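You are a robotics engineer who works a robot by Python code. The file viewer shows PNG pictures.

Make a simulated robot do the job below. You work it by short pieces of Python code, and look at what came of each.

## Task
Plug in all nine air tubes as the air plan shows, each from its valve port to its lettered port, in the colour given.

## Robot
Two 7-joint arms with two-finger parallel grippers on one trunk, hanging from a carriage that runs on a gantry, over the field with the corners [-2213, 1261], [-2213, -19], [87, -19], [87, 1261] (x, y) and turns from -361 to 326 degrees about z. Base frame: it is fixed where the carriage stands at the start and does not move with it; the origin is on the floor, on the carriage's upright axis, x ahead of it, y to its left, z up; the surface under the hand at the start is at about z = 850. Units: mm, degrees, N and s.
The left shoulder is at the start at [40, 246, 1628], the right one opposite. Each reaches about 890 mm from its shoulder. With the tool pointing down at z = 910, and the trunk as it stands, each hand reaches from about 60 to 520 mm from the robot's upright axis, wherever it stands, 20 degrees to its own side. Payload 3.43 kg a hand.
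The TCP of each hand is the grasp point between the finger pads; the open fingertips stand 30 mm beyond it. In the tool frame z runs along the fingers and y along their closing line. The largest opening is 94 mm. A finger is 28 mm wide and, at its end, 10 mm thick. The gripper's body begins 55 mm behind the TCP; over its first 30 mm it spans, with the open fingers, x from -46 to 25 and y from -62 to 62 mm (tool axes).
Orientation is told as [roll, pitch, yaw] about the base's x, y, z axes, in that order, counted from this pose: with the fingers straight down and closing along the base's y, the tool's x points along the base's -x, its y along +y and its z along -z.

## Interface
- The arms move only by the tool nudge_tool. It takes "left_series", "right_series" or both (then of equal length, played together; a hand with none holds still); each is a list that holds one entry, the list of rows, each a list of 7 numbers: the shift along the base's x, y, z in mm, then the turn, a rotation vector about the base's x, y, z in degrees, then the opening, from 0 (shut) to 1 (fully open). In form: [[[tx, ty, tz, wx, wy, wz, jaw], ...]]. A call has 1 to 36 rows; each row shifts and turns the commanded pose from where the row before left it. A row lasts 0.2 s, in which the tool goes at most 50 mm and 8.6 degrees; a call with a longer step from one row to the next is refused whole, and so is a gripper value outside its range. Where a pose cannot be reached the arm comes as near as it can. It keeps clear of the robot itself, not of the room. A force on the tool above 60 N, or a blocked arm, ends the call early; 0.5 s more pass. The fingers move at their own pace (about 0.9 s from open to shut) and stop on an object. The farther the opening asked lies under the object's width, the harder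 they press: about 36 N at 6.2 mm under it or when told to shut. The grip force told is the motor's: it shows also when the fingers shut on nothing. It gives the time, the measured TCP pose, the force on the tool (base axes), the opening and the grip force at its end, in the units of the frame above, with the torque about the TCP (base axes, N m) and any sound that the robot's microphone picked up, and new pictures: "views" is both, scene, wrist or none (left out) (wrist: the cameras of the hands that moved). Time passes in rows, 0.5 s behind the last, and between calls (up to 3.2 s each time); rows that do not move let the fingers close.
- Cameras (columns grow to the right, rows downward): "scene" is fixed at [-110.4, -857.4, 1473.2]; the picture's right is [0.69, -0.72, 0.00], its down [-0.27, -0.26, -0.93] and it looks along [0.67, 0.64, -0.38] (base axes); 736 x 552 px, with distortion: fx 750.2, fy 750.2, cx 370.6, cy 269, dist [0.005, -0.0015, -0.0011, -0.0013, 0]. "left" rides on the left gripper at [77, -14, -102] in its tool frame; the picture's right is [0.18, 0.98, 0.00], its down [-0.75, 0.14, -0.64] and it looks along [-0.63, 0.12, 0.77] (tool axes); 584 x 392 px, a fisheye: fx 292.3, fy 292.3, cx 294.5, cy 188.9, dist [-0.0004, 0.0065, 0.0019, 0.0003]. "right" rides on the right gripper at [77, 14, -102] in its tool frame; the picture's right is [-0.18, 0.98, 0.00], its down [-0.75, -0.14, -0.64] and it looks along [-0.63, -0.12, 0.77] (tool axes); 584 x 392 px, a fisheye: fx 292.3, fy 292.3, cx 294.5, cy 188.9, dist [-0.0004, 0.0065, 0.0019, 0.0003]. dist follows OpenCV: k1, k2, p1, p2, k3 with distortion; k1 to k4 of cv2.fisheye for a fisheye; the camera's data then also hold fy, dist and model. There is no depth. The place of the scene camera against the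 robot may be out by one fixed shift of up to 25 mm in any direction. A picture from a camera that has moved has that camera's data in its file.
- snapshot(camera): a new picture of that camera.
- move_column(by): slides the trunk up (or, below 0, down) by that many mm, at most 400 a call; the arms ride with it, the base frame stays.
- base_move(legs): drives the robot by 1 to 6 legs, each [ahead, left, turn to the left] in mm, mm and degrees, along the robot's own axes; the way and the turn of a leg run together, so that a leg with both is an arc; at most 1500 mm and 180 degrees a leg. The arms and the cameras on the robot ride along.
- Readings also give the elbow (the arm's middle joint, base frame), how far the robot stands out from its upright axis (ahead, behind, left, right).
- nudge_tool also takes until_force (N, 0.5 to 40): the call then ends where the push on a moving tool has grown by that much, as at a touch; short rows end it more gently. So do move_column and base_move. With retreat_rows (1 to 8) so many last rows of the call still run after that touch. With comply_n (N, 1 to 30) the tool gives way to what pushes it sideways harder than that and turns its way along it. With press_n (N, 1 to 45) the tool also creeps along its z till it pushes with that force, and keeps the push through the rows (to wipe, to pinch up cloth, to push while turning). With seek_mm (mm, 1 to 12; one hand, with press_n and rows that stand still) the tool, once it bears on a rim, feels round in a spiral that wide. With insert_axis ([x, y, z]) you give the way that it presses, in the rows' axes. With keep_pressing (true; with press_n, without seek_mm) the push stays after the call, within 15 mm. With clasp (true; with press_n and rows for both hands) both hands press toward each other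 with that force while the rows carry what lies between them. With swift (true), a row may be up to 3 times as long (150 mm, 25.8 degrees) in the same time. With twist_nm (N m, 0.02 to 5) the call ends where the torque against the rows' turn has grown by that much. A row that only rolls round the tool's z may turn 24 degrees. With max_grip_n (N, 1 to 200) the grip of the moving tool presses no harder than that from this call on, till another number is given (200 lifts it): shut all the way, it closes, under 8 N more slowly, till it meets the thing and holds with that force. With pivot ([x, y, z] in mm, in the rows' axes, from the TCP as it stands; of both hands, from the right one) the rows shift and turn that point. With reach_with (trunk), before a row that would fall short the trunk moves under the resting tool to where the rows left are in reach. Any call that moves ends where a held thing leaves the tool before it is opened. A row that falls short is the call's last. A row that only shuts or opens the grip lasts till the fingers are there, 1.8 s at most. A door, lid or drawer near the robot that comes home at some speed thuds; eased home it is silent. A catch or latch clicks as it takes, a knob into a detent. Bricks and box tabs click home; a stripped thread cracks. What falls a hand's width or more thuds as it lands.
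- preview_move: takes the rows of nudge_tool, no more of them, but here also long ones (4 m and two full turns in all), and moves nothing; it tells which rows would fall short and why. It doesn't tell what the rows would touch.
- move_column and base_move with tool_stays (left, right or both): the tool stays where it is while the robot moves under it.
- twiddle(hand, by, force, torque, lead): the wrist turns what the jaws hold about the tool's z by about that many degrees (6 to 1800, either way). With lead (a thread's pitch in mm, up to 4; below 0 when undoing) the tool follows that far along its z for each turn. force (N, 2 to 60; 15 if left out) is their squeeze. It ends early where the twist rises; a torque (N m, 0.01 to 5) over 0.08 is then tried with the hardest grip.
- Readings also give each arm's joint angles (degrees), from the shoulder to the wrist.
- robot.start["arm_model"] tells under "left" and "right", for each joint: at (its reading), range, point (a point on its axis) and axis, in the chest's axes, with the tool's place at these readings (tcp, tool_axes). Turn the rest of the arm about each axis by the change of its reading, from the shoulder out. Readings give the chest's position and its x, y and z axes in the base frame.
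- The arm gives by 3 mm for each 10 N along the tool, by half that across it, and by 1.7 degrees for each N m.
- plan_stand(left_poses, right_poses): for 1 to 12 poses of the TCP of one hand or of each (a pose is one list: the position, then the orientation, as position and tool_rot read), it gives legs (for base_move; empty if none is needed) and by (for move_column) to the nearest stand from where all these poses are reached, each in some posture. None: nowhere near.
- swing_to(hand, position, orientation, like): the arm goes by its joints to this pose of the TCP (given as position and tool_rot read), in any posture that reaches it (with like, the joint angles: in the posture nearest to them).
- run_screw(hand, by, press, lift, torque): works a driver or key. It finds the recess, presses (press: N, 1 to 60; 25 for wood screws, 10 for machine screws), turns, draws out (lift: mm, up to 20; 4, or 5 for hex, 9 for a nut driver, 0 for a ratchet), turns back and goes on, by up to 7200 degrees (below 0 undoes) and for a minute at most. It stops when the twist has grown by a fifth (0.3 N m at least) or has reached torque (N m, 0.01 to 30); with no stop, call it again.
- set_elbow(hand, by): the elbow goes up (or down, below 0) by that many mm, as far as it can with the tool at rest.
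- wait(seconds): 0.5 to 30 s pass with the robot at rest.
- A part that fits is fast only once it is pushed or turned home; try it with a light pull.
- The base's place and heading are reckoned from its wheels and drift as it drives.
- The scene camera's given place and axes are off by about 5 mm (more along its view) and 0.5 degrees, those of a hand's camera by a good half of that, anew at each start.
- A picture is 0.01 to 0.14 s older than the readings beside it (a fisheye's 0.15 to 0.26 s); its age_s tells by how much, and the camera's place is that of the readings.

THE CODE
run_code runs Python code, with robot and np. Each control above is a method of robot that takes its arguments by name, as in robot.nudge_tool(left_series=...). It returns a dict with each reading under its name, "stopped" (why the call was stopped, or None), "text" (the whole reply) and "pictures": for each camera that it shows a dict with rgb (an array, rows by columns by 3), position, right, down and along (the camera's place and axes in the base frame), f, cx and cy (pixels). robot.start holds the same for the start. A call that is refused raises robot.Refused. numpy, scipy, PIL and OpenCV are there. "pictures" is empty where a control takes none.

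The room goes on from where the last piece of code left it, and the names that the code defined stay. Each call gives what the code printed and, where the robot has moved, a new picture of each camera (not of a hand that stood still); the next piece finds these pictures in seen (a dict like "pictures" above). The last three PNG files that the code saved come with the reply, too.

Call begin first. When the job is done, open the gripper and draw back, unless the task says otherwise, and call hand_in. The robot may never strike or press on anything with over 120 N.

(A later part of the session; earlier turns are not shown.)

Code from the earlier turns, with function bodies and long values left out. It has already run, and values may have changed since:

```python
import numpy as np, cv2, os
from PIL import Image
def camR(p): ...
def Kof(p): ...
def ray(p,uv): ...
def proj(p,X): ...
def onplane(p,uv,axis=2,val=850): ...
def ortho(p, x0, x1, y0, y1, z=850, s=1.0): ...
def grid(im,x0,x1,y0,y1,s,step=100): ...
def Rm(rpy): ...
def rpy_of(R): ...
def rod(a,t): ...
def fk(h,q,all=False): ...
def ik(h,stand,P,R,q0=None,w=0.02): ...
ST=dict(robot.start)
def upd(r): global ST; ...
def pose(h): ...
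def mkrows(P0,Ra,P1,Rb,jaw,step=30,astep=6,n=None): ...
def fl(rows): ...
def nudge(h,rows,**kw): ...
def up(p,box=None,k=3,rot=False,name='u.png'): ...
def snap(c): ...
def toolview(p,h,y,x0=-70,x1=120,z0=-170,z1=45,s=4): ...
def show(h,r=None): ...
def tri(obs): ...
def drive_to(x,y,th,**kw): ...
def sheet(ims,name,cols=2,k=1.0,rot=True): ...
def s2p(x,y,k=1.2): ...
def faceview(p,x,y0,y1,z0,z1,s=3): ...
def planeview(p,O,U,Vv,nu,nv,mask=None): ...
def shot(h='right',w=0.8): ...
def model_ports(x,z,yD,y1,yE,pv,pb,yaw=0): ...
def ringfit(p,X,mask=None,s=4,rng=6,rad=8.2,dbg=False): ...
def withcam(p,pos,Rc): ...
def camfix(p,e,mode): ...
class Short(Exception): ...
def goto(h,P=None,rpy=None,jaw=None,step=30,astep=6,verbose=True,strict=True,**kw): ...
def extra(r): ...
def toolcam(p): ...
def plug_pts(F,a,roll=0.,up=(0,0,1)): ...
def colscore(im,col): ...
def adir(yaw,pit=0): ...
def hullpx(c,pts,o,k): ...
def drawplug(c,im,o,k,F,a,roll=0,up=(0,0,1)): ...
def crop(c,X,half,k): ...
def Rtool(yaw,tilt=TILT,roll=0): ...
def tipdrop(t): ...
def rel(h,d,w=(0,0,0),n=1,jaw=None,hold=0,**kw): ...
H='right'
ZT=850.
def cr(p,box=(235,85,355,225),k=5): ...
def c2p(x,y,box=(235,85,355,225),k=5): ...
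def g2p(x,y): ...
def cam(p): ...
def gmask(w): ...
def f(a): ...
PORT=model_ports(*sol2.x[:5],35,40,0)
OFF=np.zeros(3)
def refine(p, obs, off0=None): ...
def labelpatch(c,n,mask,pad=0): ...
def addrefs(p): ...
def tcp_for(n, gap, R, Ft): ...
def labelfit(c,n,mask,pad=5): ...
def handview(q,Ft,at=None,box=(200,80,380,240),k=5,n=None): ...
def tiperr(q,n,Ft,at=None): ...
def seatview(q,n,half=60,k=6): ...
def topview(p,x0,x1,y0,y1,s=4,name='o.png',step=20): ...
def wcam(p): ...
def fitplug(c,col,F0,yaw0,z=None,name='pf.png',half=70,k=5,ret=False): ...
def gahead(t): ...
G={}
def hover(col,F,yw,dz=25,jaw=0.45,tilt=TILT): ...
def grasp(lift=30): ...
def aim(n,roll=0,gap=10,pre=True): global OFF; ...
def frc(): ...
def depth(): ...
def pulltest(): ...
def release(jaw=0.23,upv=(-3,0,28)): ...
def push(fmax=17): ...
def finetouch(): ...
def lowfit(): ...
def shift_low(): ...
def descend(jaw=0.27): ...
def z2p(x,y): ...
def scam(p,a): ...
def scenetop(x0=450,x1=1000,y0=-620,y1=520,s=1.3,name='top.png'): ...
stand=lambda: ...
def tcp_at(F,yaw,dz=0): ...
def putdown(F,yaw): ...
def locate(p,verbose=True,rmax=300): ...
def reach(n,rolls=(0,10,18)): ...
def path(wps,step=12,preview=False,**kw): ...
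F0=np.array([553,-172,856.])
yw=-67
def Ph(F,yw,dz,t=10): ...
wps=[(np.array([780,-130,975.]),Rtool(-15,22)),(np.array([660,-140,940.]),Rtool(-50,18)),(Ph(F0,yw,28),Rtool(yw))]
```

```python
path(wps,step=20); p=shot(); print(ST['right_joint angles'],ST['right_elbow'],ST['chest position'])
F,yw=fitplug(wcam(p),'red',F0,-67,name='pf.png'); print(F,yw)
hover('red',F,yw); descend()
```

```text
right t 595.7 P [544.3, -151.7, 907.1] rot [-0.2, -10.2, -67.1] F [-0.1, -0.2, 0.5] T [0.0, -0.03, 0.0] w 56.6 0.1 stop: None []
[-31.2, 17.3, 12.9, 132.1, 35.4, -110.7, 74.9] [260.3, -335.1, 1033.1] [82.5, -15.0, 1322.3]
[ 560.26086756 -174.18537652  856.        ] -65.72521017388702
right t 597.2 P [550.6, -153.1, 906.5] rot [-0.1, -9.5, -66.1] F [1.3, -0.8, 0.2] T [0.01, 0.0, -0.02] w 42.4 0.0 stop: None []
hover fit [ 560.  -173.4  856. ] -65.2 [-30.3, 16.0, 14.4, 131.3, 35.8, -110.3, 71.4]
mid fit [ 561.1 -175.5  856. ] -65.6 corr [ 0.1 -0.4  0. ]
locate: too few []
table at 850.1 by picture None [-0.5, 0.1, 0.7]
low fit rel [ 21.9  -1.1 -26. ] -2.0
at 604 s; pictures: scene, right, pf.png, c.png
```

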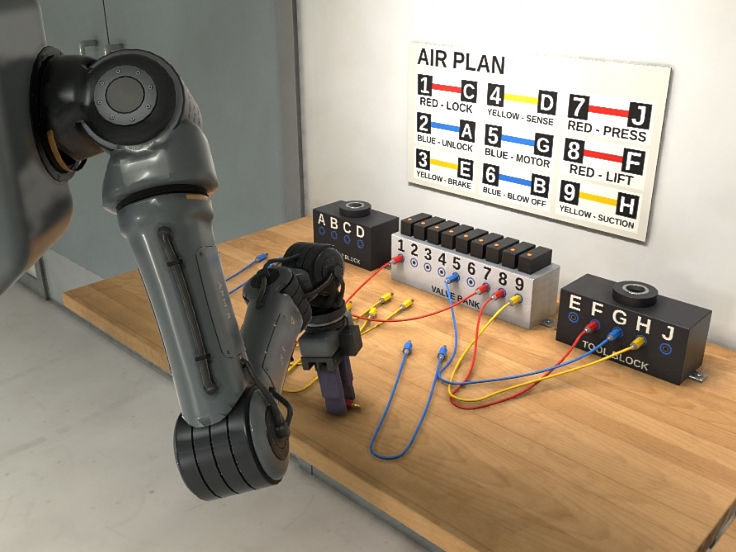

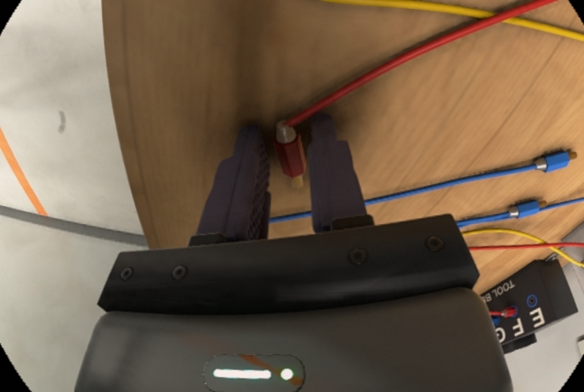

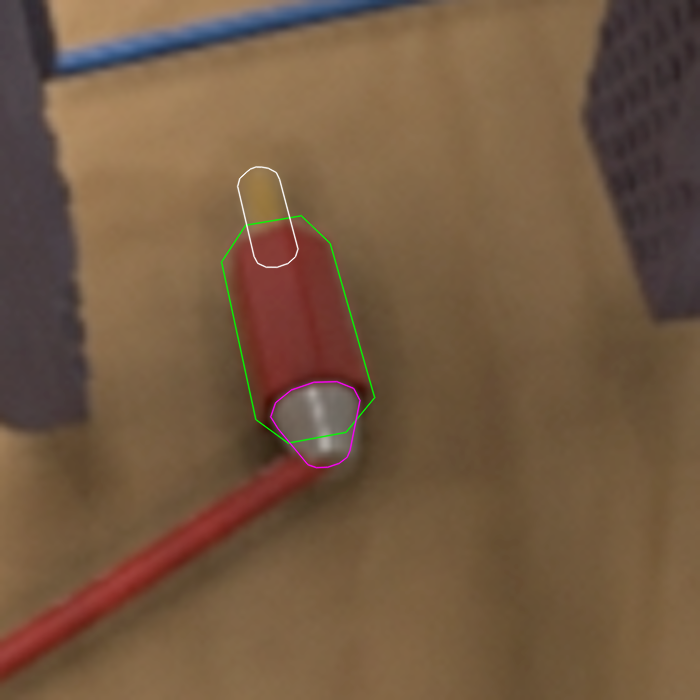

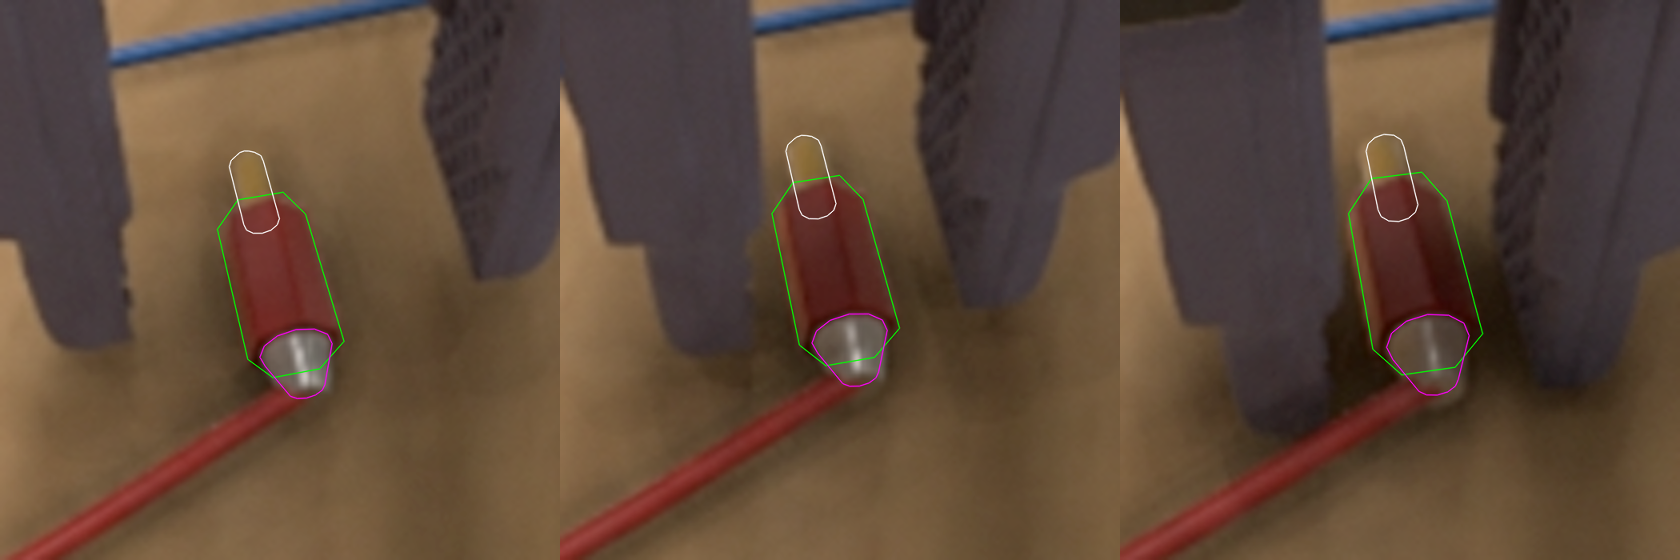

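```python
grasp(25)
wps=[(tcp_at([600,-260],-65,60),Rtool(-65,25)),(tcp_at([640,-400],-55,130),Rtool(-55,35)),(tcp_at([700,-520],-45,160),Rtool(-45,35))]
path(wps,preview=True); path(wps,step=12); p=shot(); scenetop()
```

```text
grip 11.9 35.6
right t 606.4 P [550.8, -154.5, 907.6] rot [0.1, -10.0, -65.2] F [0.4, -0.1, 0.6] T [0.03, 0.0, 0.03] w 11.9 36.0 stop: None []
every row is in reach
right t 614.6 P [685.5, -503.8, 1042.7] rot [-0.1, -35.3, -45.0] F [-0.5, 0.0, 0.1] T [-0.01, 0.03, 0.02] w 11.8 35.9 stop: None []
at 615 s; pictures: scene, right, h.png, top.png
```

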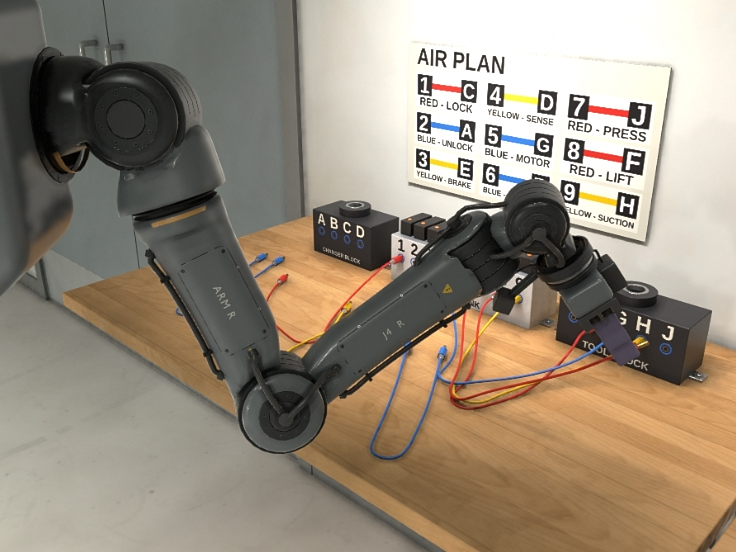

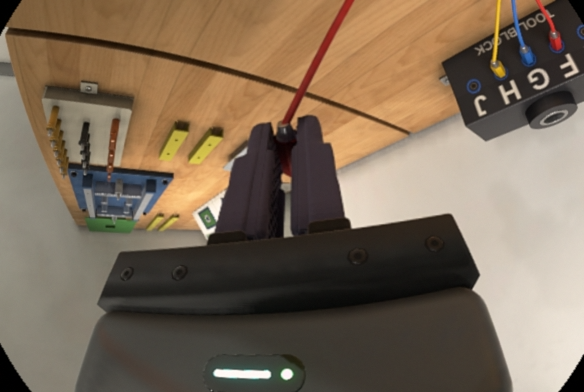

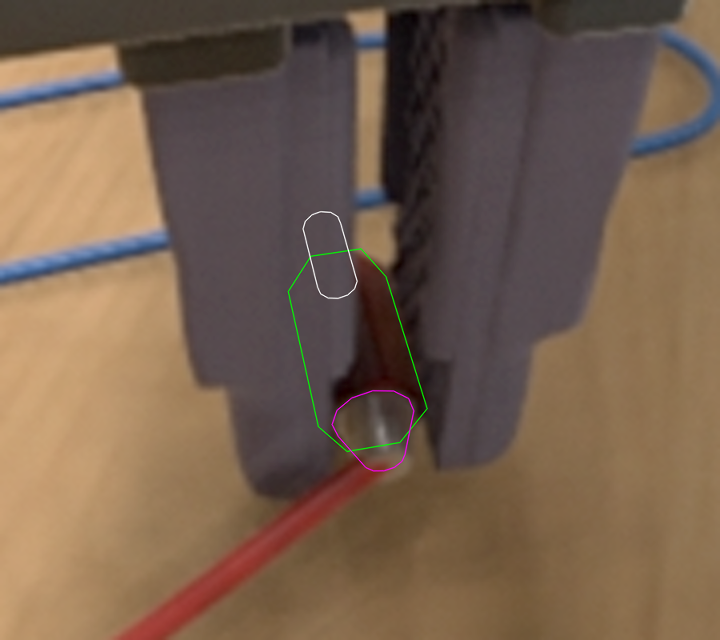

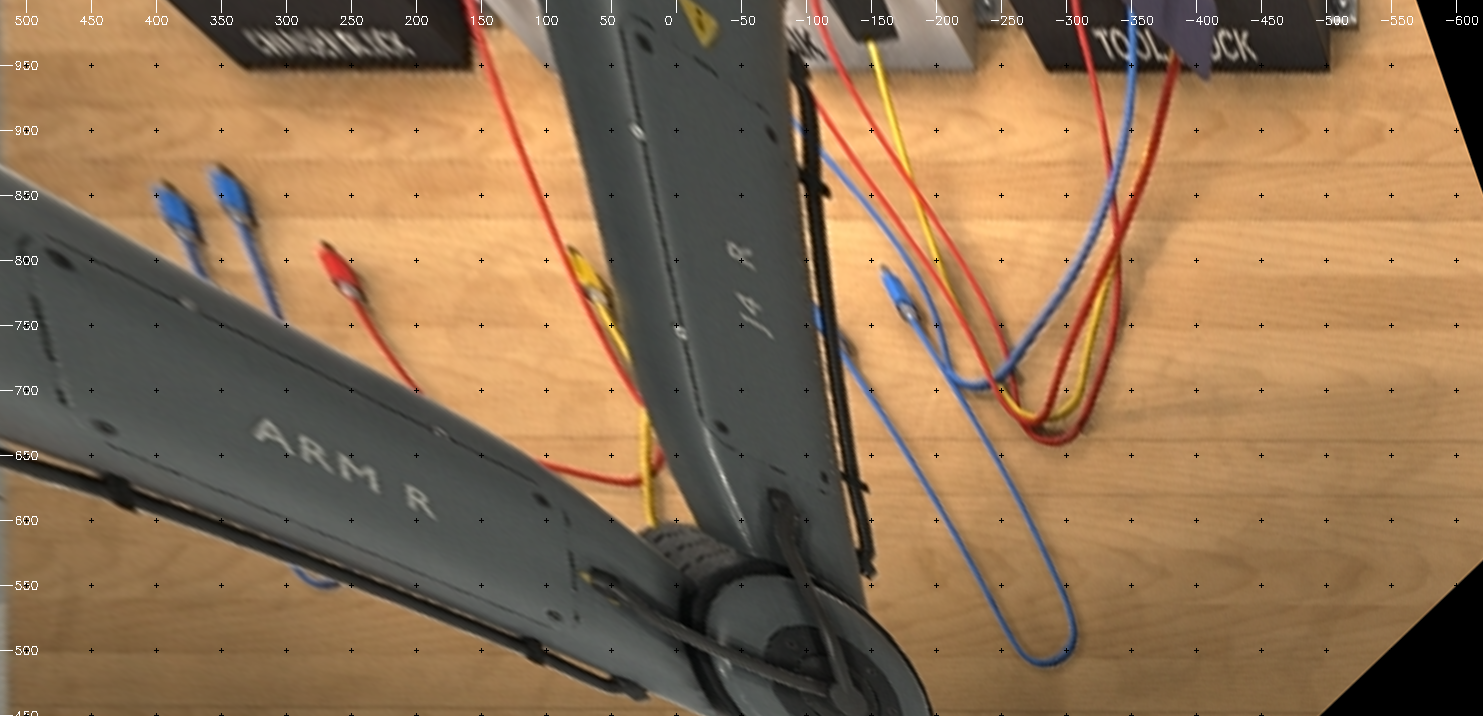

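```python
G['Ft']=G['Ft']+Rtool(0).T@[0,0,0.4]
path([(tcp_at([780,-490],-20,110),Rtool(-20,22)),(tcp_at([850,-470],0,110),Rtool(0,15,-10))],step=12)
print(ST['right_elbow'])
x_,y_,th_,z_=stand()
for dz in(0,-60,-90):
  for dth in(0,):
    for roll in(-10,-15):
        R=Rtool(0,10,roll); P=PORT['J']+[8,0,0]-R@G['Ft']
        q_,e_=ik('right',(x_,y_,th_+dth,z_+dz),P,R,np.array(ST['right_joint angles'])); print(dz,dth,roll,np.round(q_),round(e_,1))
```

```text
right t 618.7 P [828.8, -471.5, 992.6] rot [-10.6, -14.6, 3.1] F [-0.5, 1.3, -0.7] T [0.02, -0.01, 0.0] w 11.8 35.9 stop: None []
[474.8, -272.2, 1063.1]
0 0 -10 [ 41.  59.  39.  10.   0. -64. -22.] 5.4
0 0 -15 [ 41.  58.  33.  11.   1. -63. -19.] 1.2
-60 0 -10 [ 35.  57.  44.  28.   3. -78. -26.] 0.1
-60 0 -15 [ 32.  55.  42.  33.   5. -79. -24.] 0.0
-90 0 -10 [ 35.  57.  45.  33.   4. -83. -26.] 0.0
-90 0 -15 [ 31.  55.  42.  38.   5. -83. -25.] 0.0
at 619 s; pictures: scene, right
```

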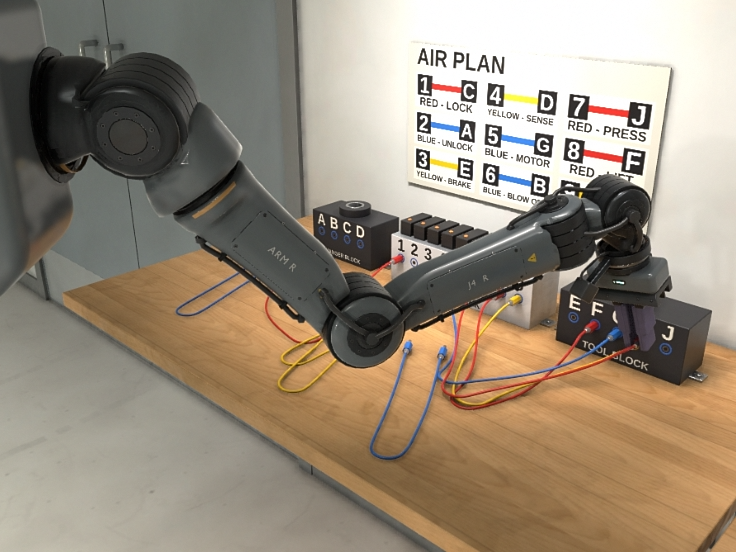

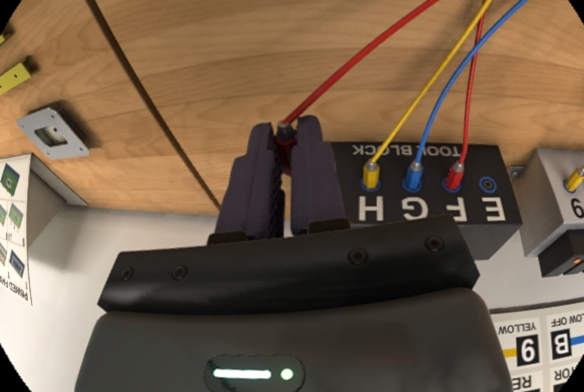

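```python
r=upd(robot.move_column(by=-60)); show(H); print(ST['chest position'],ST['right_elbow'])
goto(H,[870,-463,945],Rtool(0,10,-12),step=10)
aim('J',roll=-12); push(); pulltest(); release(upv=rod([1,0,0],np.radians(-12))@[-3,0,30])
```

```text
right t 620.0 P [828.4, -471.1, 932.7] rot [-10.6, -14.7, 2.9] F [0.8, 0.6, -0.3] T [0.0, 0.04, 0.02] w 11.8 36.1 stop: None []
[84.0, -15.8, 1263.5] [474.8, -270.5, 1004.2]
right t 621.4 P [871.2, -462.7, 944.2] rot [-12.1, -10.0, 1.8] F [0.6, -0.2, -0.3] T [-0.02, 0.01, 0.0] w 11.8 36.2 stop: None []
locate [ 0.13 -0.29 -0.91 -0.09  0.01 -0.06] oE:0.1 LE:0.1 fF:0.4 LF:0.2 fH:0.1
 tip [-10.27   0.29  -0.57] dw [ 0.2 -0.3 -0.1] [0.4, 0.0, 0.7]
 tip [-4.25 -0.21  0.37] dw [ 0.2 -0.3 -0.2] [-0.5, -0.3, -1.4]
 tip [-3.6   0.48  0.3 ] dw [ 0.2 -0.3 -0.2] [-1.0, 0.2, -0.3]
 tip [-4.35  0.02 -0.48] dw [ 0.3 -0.4 -0.1] [0.1, -0.2, -1.3]
1.0:[1.0, -0.3, 0.3] | 2.5:[-0.1, -0.5, 0.1] | 4.0:[-1.9, 0.9, 0.8] | 5.5:[-4.0, 0.2, 2.0] | 7.0:[-2.4, 0.5, 0.6] | 8.5:[-0.9, -1.0, -0.5] | 10.0:[-5.4, 0.6, -0.4] | 11.5:[-5.9, 0.9, -0.6] | 13.0:[-10.1, 1.5, 2.0] | 14.5:[-11.5, 2.9, 3.9] | 16.0:[-7.7, 1.9, 1.5]['heard: snap'] | 17.5:[-8.8, 1.5, 3.7] | 19.0:[-11.5, 2.1, 4.6] | 20.5:[-15.7, 3.4, 6.0] | 22.0:[-19.1, 3.7, 6.9]
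snap True depth [14.83 -0.23 -0.96]
pull [ 4.5 -3.8 -3.5] depth [14.6  -0.19 -0.59]
rest [ 0.5 -4.1 -1.1]
open force [ 0.3  0.  -0.7]
at 657 s; pictures: scene, right, left, h.png, s.png
```

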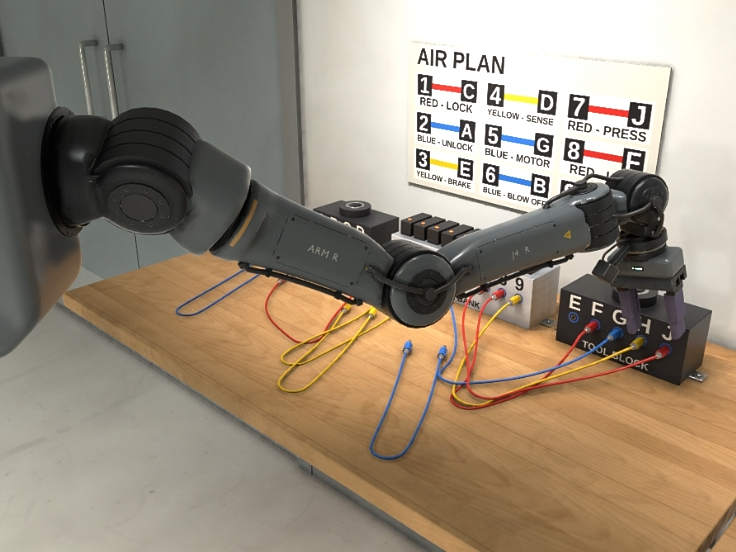

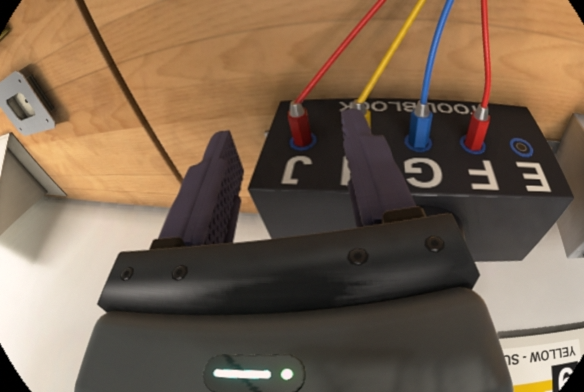

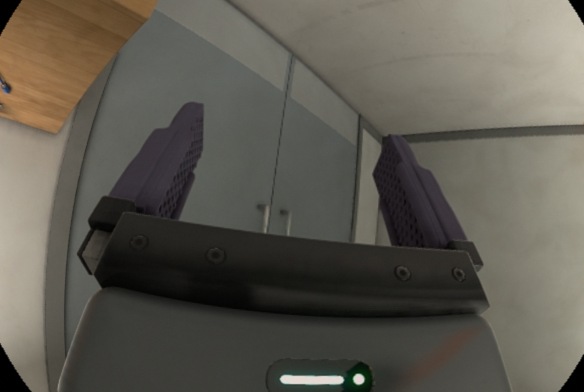

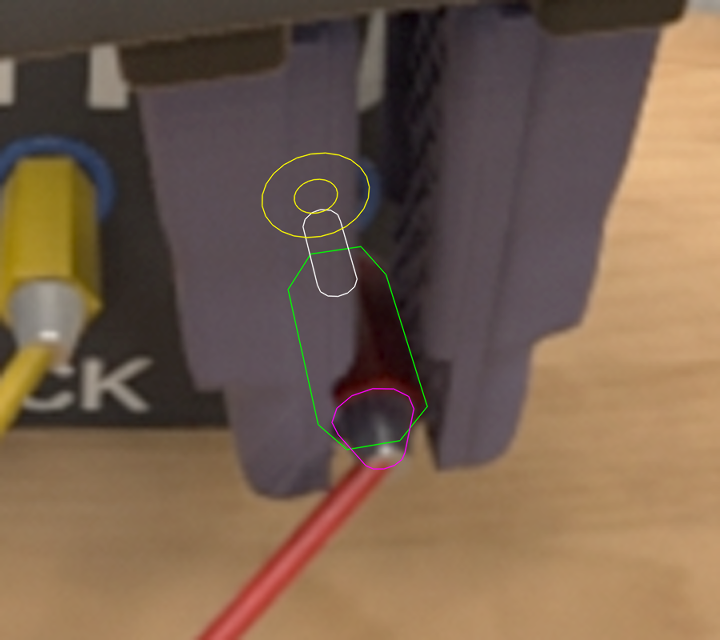

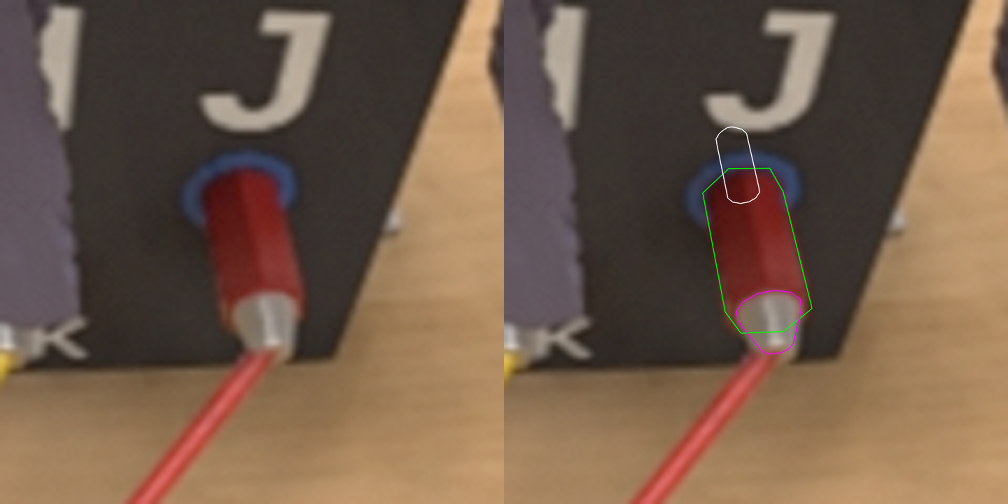

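```python
goto(H,[900,-420,975],Rtool(0,10,-5),jaw=1.0,step=15)
r=upd(robot.move_column(by=60)); show(H); print(ST['chest position'],ST['right_elbow'])
goto(H,[905,-402,985],Rtool(0,12),jaw=1.0,step=15); p=shot(); q=locate(p)
im=ortho(cam(q),900,970,-490,-290,PORT['G'][2],7); im=np.clip((im/255.)**0.7*255,0,255).astype(np.uint8)
Image.fromarray(grid(im,900,970,-490,-290,7,10)).save('o.png')
```

```text
right t 658.4 P [900.3, -420.7, 973.6] rot [-5.1, -10.2, 0.7] F [0.7, 0.0, 0.0] T [0.03, 0.02, 0.03] w 94.2 0.1 stop: None []
right t 659.7 P [899.0, -419.4, 1032.6] rot [-5.1, -10.1, 0.8] F [-0.2, -0.5, -0.9] T [0.0, -0.02, 0.01] w 94.2 0.1 stop: None []
[83.8, -15.3, 1322.5] [542.8, -270.3, 1130.4]
right t 661.0 P [906.5, -402.2, 986.8] rot [0.0, -11.9, 0.0] F [0.0, 0.8, 0.0] T [-0.02, 0.01, 0.02] w 94.2 0.1 stop: None []
locate [ 0.23 -0.46 -0.91 -0.03  0.02 -0.1 ] L9:0.2 oE:0.1 LF:0.1 LG:0.2 fH:0.4 LH:0.3 fJ:0.3
at 662 s; pictures: scene, right, left, o.png
```

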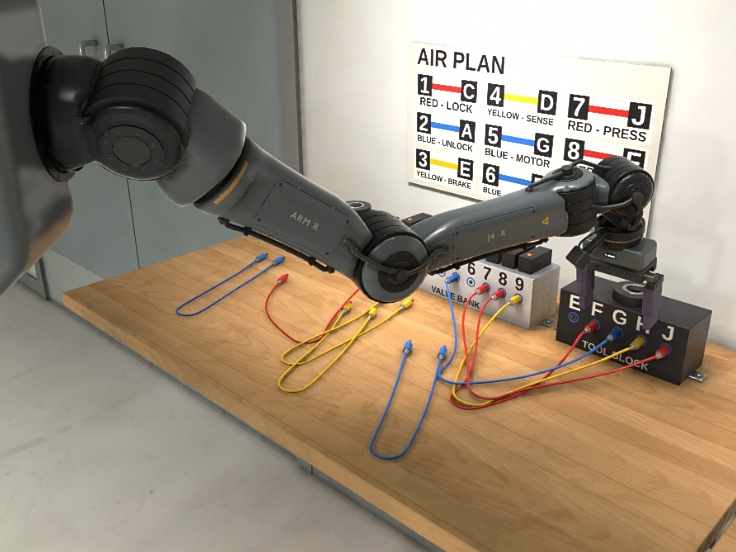

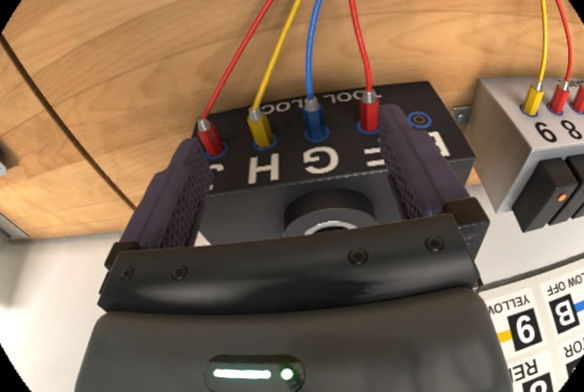

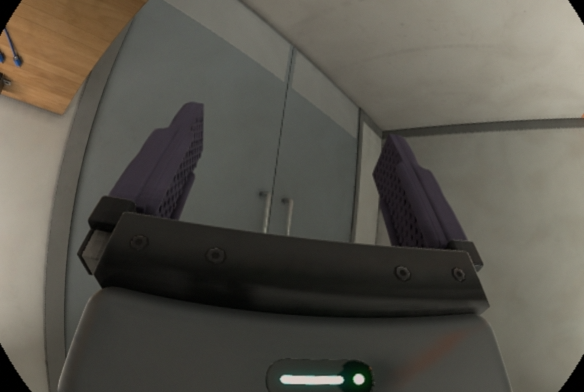

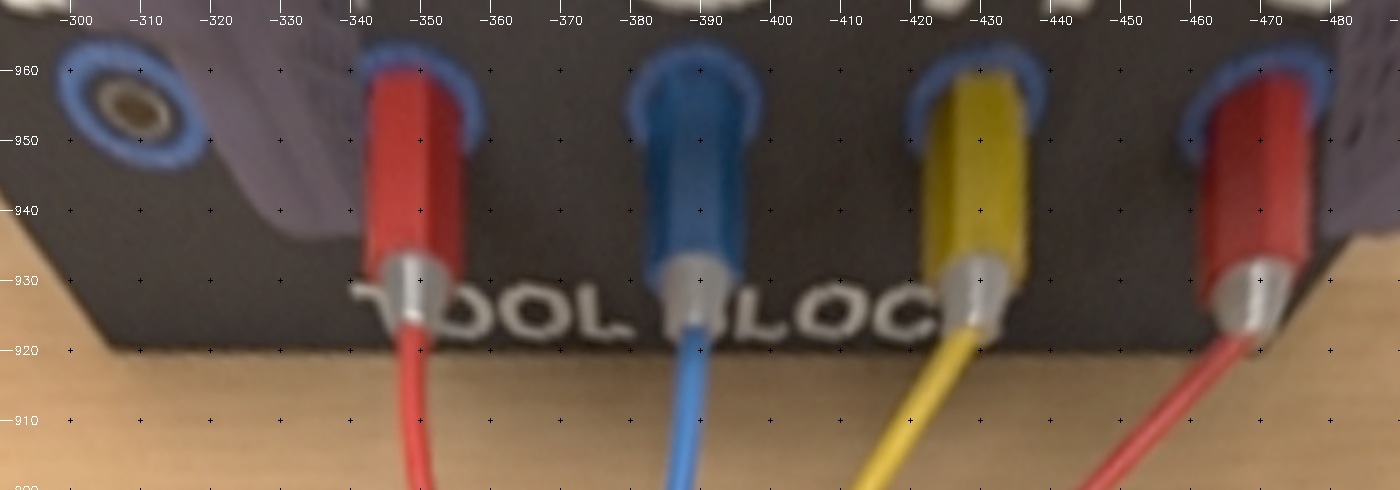

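```python
goto(H,[820,-250,1010],Rtool(0,28),step=25)
drive_to(84,60,55)
def refix(views):
    global OFF
    A=[]
    for P,R in views:
        goto(H,np.array(P)-OFF,R,jaw=1.0,step=20); p=shot(); q=locate(p)
        if q: A.append(q['a'])
    A=np.array(A); print('mean',np.round(A.mean(0),2)); OFF=OFF+A.mean(0)[:3]; print('OFF',OFF,ST['right_joint angles'])
refix([([850,10,975],Rtool(0,25)),([860,130,965],Rtool(0,25)),([855,250,965],Rtool(0,25))])
```

```text
right t 663.8 P [820.4, -251.6, 1009.8] rot [0.4, -27.8, 0.0] F [0.3, 0.5, 0.1] T [-0.02, 0.01, 0.03] w 94.2 0.1 stop: None []
drive [84.4, 58.8, 55.3] [81.8, 60.7, 1322.4] None []
right t 667.1 P [850.7, 9.7, 974.8] rot [-0.1, -24.8, 0.1] F [-0.2, 0.4, -0.2] T [0.04, 0.01, -0.01] w 94.2 0.0 stop: None []
locate [ 0.04 -1.29  0.08 -0.02 -0.01  0.03] o2:0.0 L2:0.1 o3:0.0 L3:0.0 o4:0.1 L4:0.1 L5:0.0
right t 669.5 P [861.7, 129.1, 963.8] rot [0.2, -25.0, -0.4] F [-0.2, 0.1, 0.0] T [0.01, 0.01, 0.03] w 94.2 0.0 stop: None []
locate [-1.49 -0.14  0.74 -0.16  0.   -0.03] oA:0.1 LA:0.0 oB:0.0 LB:0.1 f1:0.3 L1:0.2 L2:0.1
right t 672.1 P [853.7, 250.8, 967.1] rot [0.0, -25.1, 0.1] F [0.1, -0.1, 0.5] T [-0.02, 0.0, -0.01] w 94.2 0.1 stop: None []
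locate [ 1.04  0.11 -0.6  -0.01 -0.    0.02] LA:0.0 oB:0.0 LB:0.0 oC:0.0 LC:0.0 oD:0.0 LD:0.0
mean [-0.14 -0.44  0.07 -0.06 -0.    0.01]
OFF [-0.13940081 -0.43903053  0.07248959] [28.3, 20.6, 2.9, 76.1, 30.0, -88.3, 14.9]
at 673 s; pictures: scene, right, left
```

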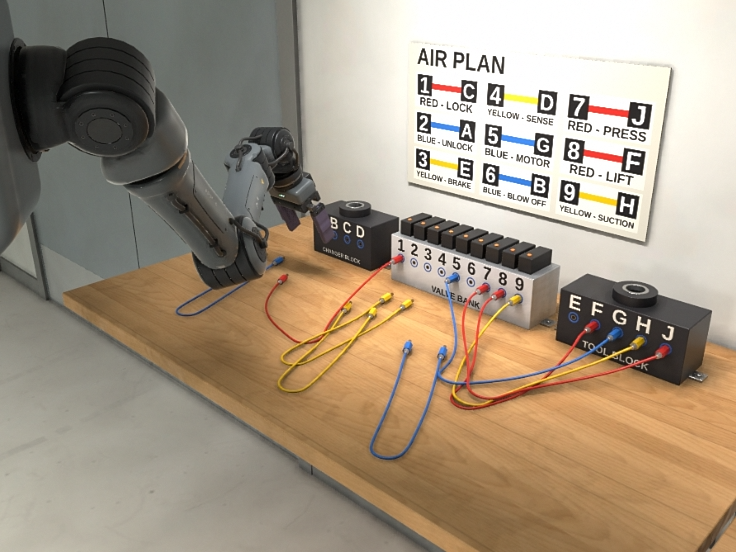

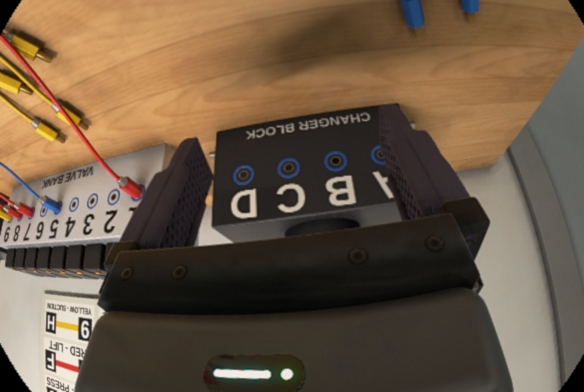

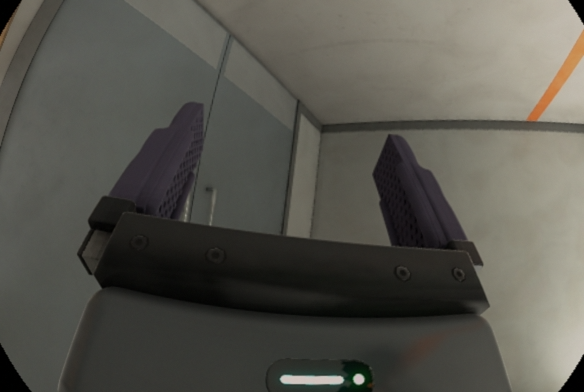

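```python
goto(H,[765,245,932],Rtool(24,13),jaw=0.6,step=20); p=shot()
F,yw=fitplug(wcam(p),'red',[800,265],25,name='pf.png'); print(F,yw)
hover('red',F,yw); descend()
```

```text
right t 674.3 P [766.5, 245.7, 932.7] rot [-0.5, -12.9, 24.3] F [-0.6, -0.1, 0.5] T [-0.02, 0.05, -0.02] w 56.0 0.0 stop: None []
[802.38321991 265.68853098 856.        ] 27.083741984314585
right t 676.0 P [780.6, 254.3, 906.9] rot [0.0, -10.2, 26.8] F [-0.4, 0.7, 0.4] T [0.01, -0.06, 0.01] w 41.9 0.0 stop: None []
hover fit [801.5 264.1 856. ] 26.9 [23.3, 10.6, 15.4, 79.7, 17.0, -95.1, -6.5]
mid fit [800.8 265.  856. ] 28.2 corr [-1.3  0.6  0. ]
table at 850.4 by picture 849.7 [-0.8, 0.1, -0.1]
low fit rel [ 22.2   0.7 -26. ] 2.1
at 683 s; pictures: scene, right, pf.png, c.png
```

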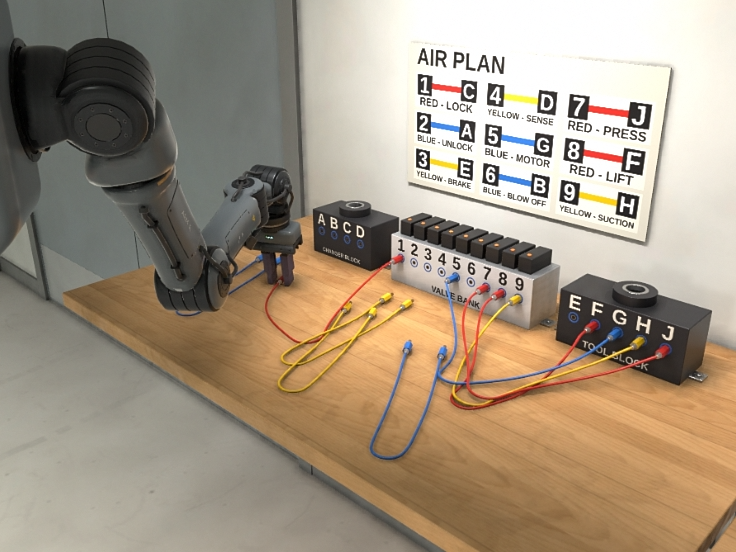

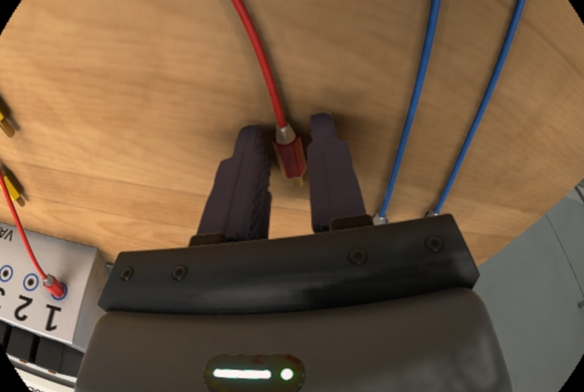

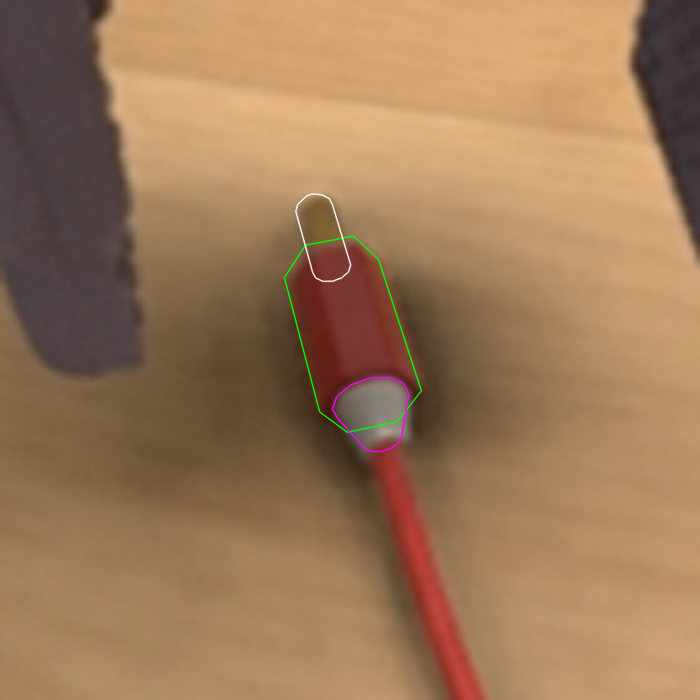

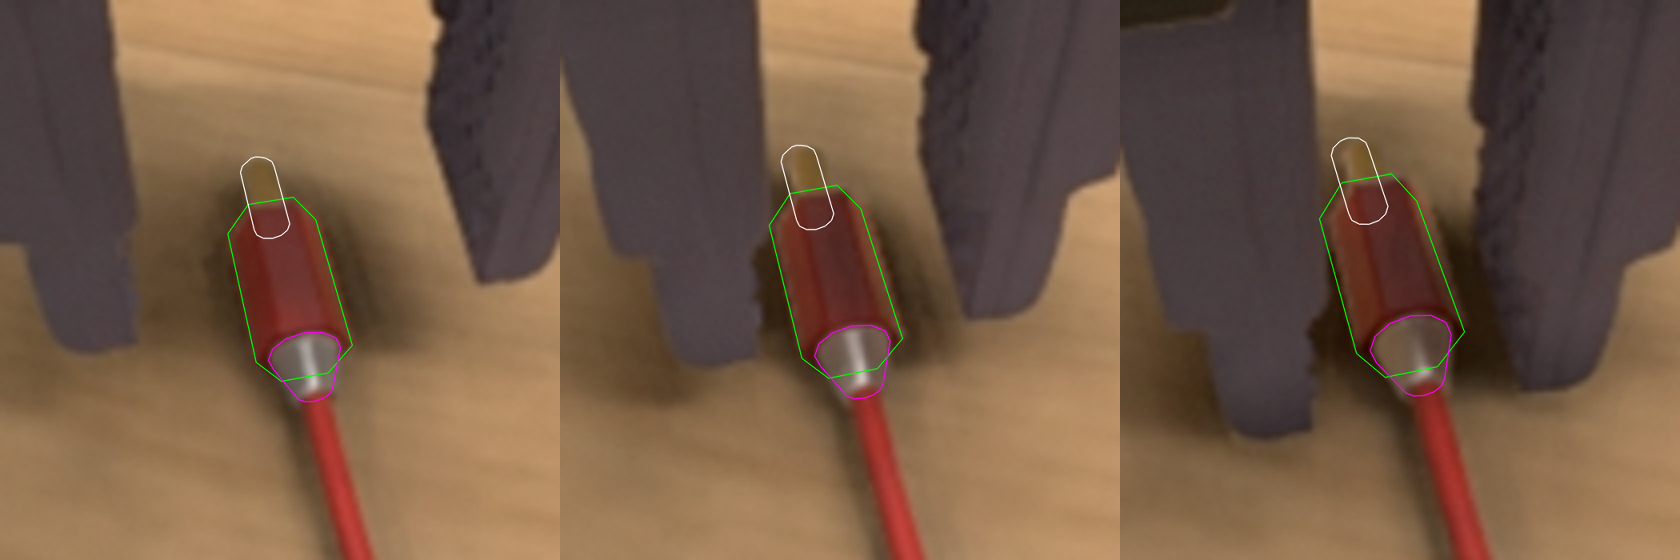

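```python
grasp(25); reach('C',(0,8,14))
path([(tcp_at([850,315],30,50),Rtool(30,14)),(tcp_at([880,340],30,75),Rtool(30,20)),(tcp_at([900,260],5,70),Rtool(5,12,5))],step=10)
aim('C',roll=8); push(); pulltest(); release(upv=rod([1,0,0],np.radians(8))@[-3,0,29])
goto(H,np.array([815,45,950.])-OFF,Rtool(5,15),jaw=1.0,step=20); p=shot()
topview(p,720,940,-90,190); scenetop()
```

```text
grip 12.4 36.1
right t 685.0 P [780.2, 255.6, 907.7] rot [0.3, -9.6, 26.7] F [-0.2, -0.7, -0.1] T [-0.01, -0.01, 0.0] w 12.4 35.9 stop: None []
C 0 [ 56.  25.  14.  26.  13. -76.  15.] 0.0
C 8 [ 51.  23.  26.  36.  14. -77.   8.] 0.0
C 14 [ 49.  21.  34.  40.  13. -77.   5.] 0.0
right t 690.5 P [878.3, 258.8, 953.3] rot [4.8, -12.3, 4.1] F [-0.3, -0.3, -0.9] T [0.0, 0.07, 0.0] w 12.4 36.2 stop: None []
locate [-0.28  0.61 -0.23 -0.04 -0.02  0.12] oA:0.1 LA:0.1 oB:0.2 LB:0.1 f1:0.6 L1:0.2 o2:0.1 L2:0.1 o3:0.2 L3:0.1
 tip [-11.41   0.96   0.73] dw [ 0.1  0.  -0.2] [0.4, 0.0, -0.2]
 tip [-3.43 -0.57 -0.25] dw [-0.1 -0.2  0.1] [-0.5, -0.4, 0.2]
 tip [-4.17  0.17 -0.39] dw [-0.1 -0.2  0.1] [-0.7, -0.7, -0.1]
 tip [-4.13  0.14 -0.37] dw [-0.1 -0.2  0.1] [-0.5, 0.6, 1.2]
1.0:[0.3, 0.0, -0.5] | 2.5:[-0.5, 0.4, 0.1] | 4.0:[-2.3, 0.1, -1.7] | 5.5:[-3.8, -0.7, 0.3] | 7.0:[-3.3, 0.2, 0.5] | 8.5:[-5.4, 0.2, 2.0] | 10.0:[-6.5, -0.1, 2.4] | 11.5:[-8.6, -0.2, 3.0] | 13.0:[-10.2, -2.3, 4.4] | 14.5:[-8.8, -0.3, 3.4] | 16.0:[-8.0, -1.5, 3.5]['heard: snap'] | 17.5:[-12.4, -1.5, 3.9] | 19.0:[-15.2, -2.8, 6.2] | 20.5:[-19.1, -2.8, 7.7]
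snap True depth [ 1.362e+01 -1.000e-02 -2.700e-01]
pull [ 6.1  0.8 -5.1] depth [13.62 -0.02 -0.14]
rest [-2.2 -0.5 -1.4]
open force [-0.4  0.7 -0.5]
right t 725.7 P [814.6, 46.0, 951.5] rot [0.0, -15.5, 5.1] F [0.2, 0.0, 0.1] T [0.01, -0.01, 0.02] w 94.1 0.0 stop: None []
at 726 s; pictures: scene, right, s.png, o.png, top.png
```

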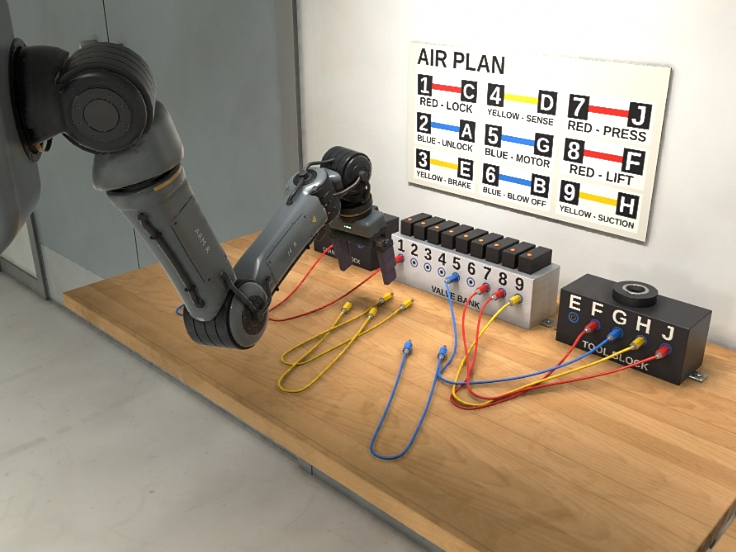

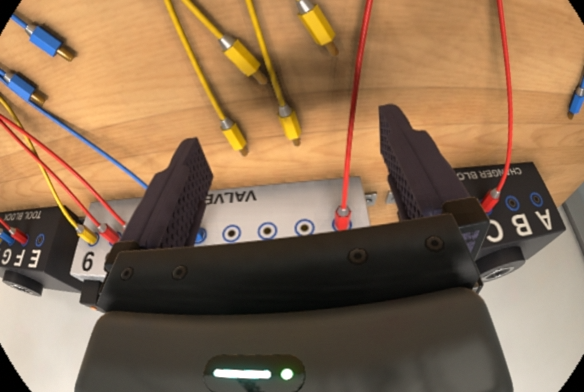

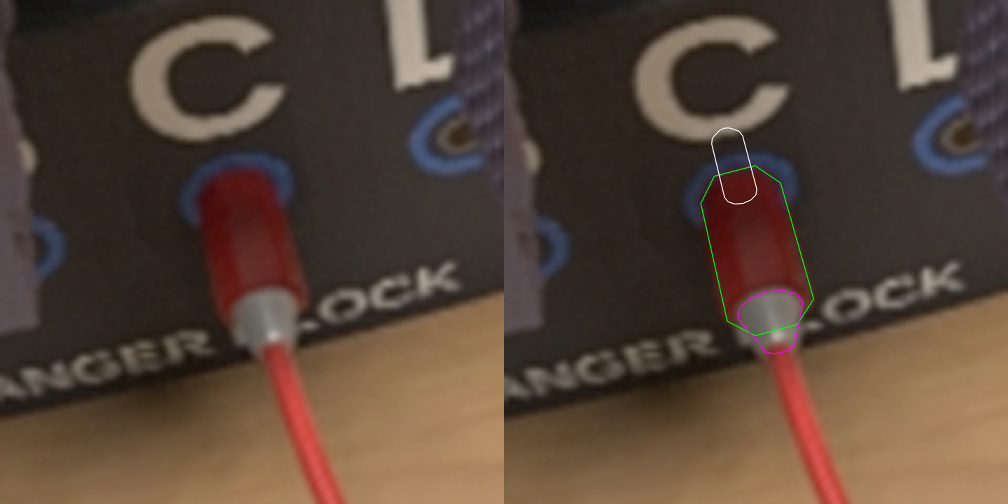

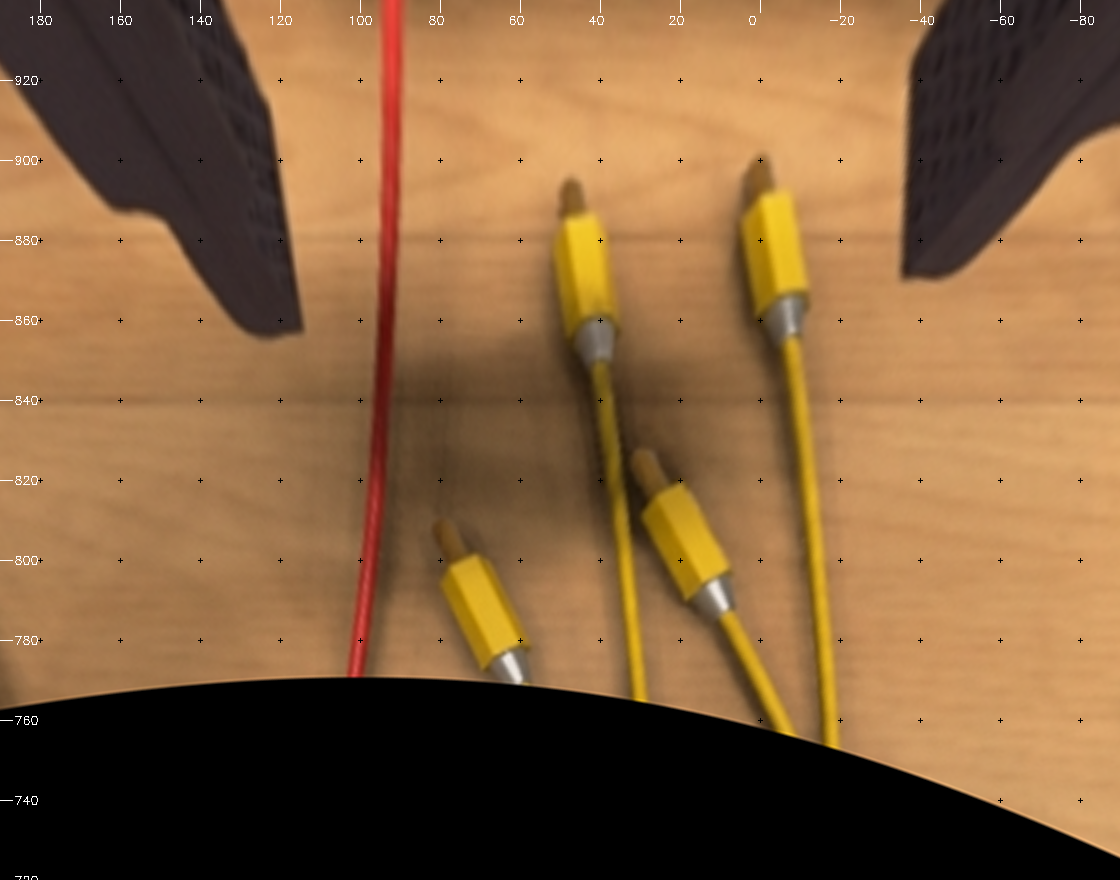

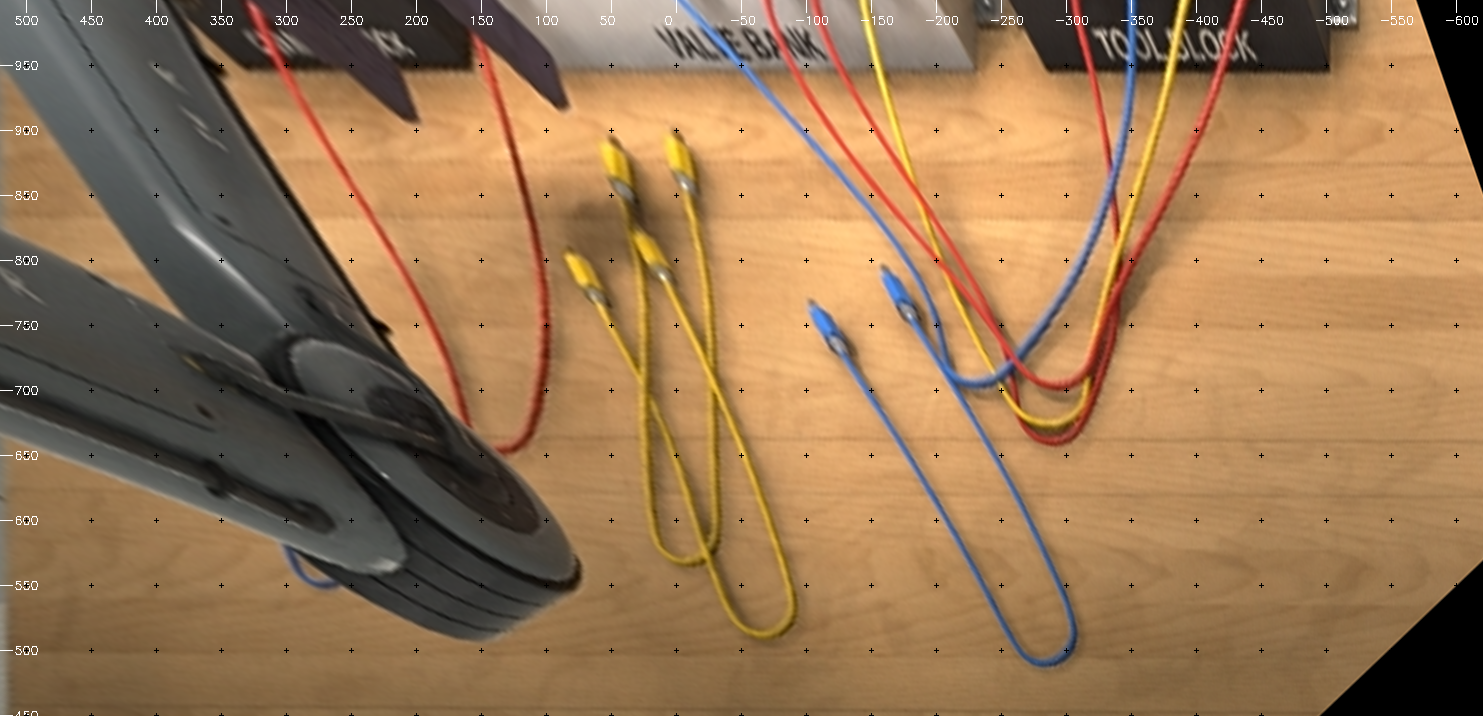

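```python
F,yw=fitplug(wcam(p),'yellow',[882,45.5],9,name=None); print(F,yw)
hover('yellow',F,yw,jaw=0.35); descend()
```

```text
[880.51709581  45.77423821 856.        ] 9.971903404839088
right t 727.7 P [859.5, 41.9, 905.3] rot [0.3, -10.0, 10.0] F [0.0, 0.2, -0.4] T [0.01, 0.01, 0.04] w 33.3 0.1 stop: None []
hover fit [879.7  45.7 856. ] 10.7 [17.8, 18.0, 39.4, 80.2, 17.9, -95.5, -14.8]
mid fit [879.2  46.3 856. ] 11.1 corr [-1.   0.2  0. ]
table at 850.3 by picture 849.7 [0.5, 0.6, -0.1]
low fit rel [ 23.    0.6 -26. ] 1.5
at 735 s; pictures: scene, right, c.png
```

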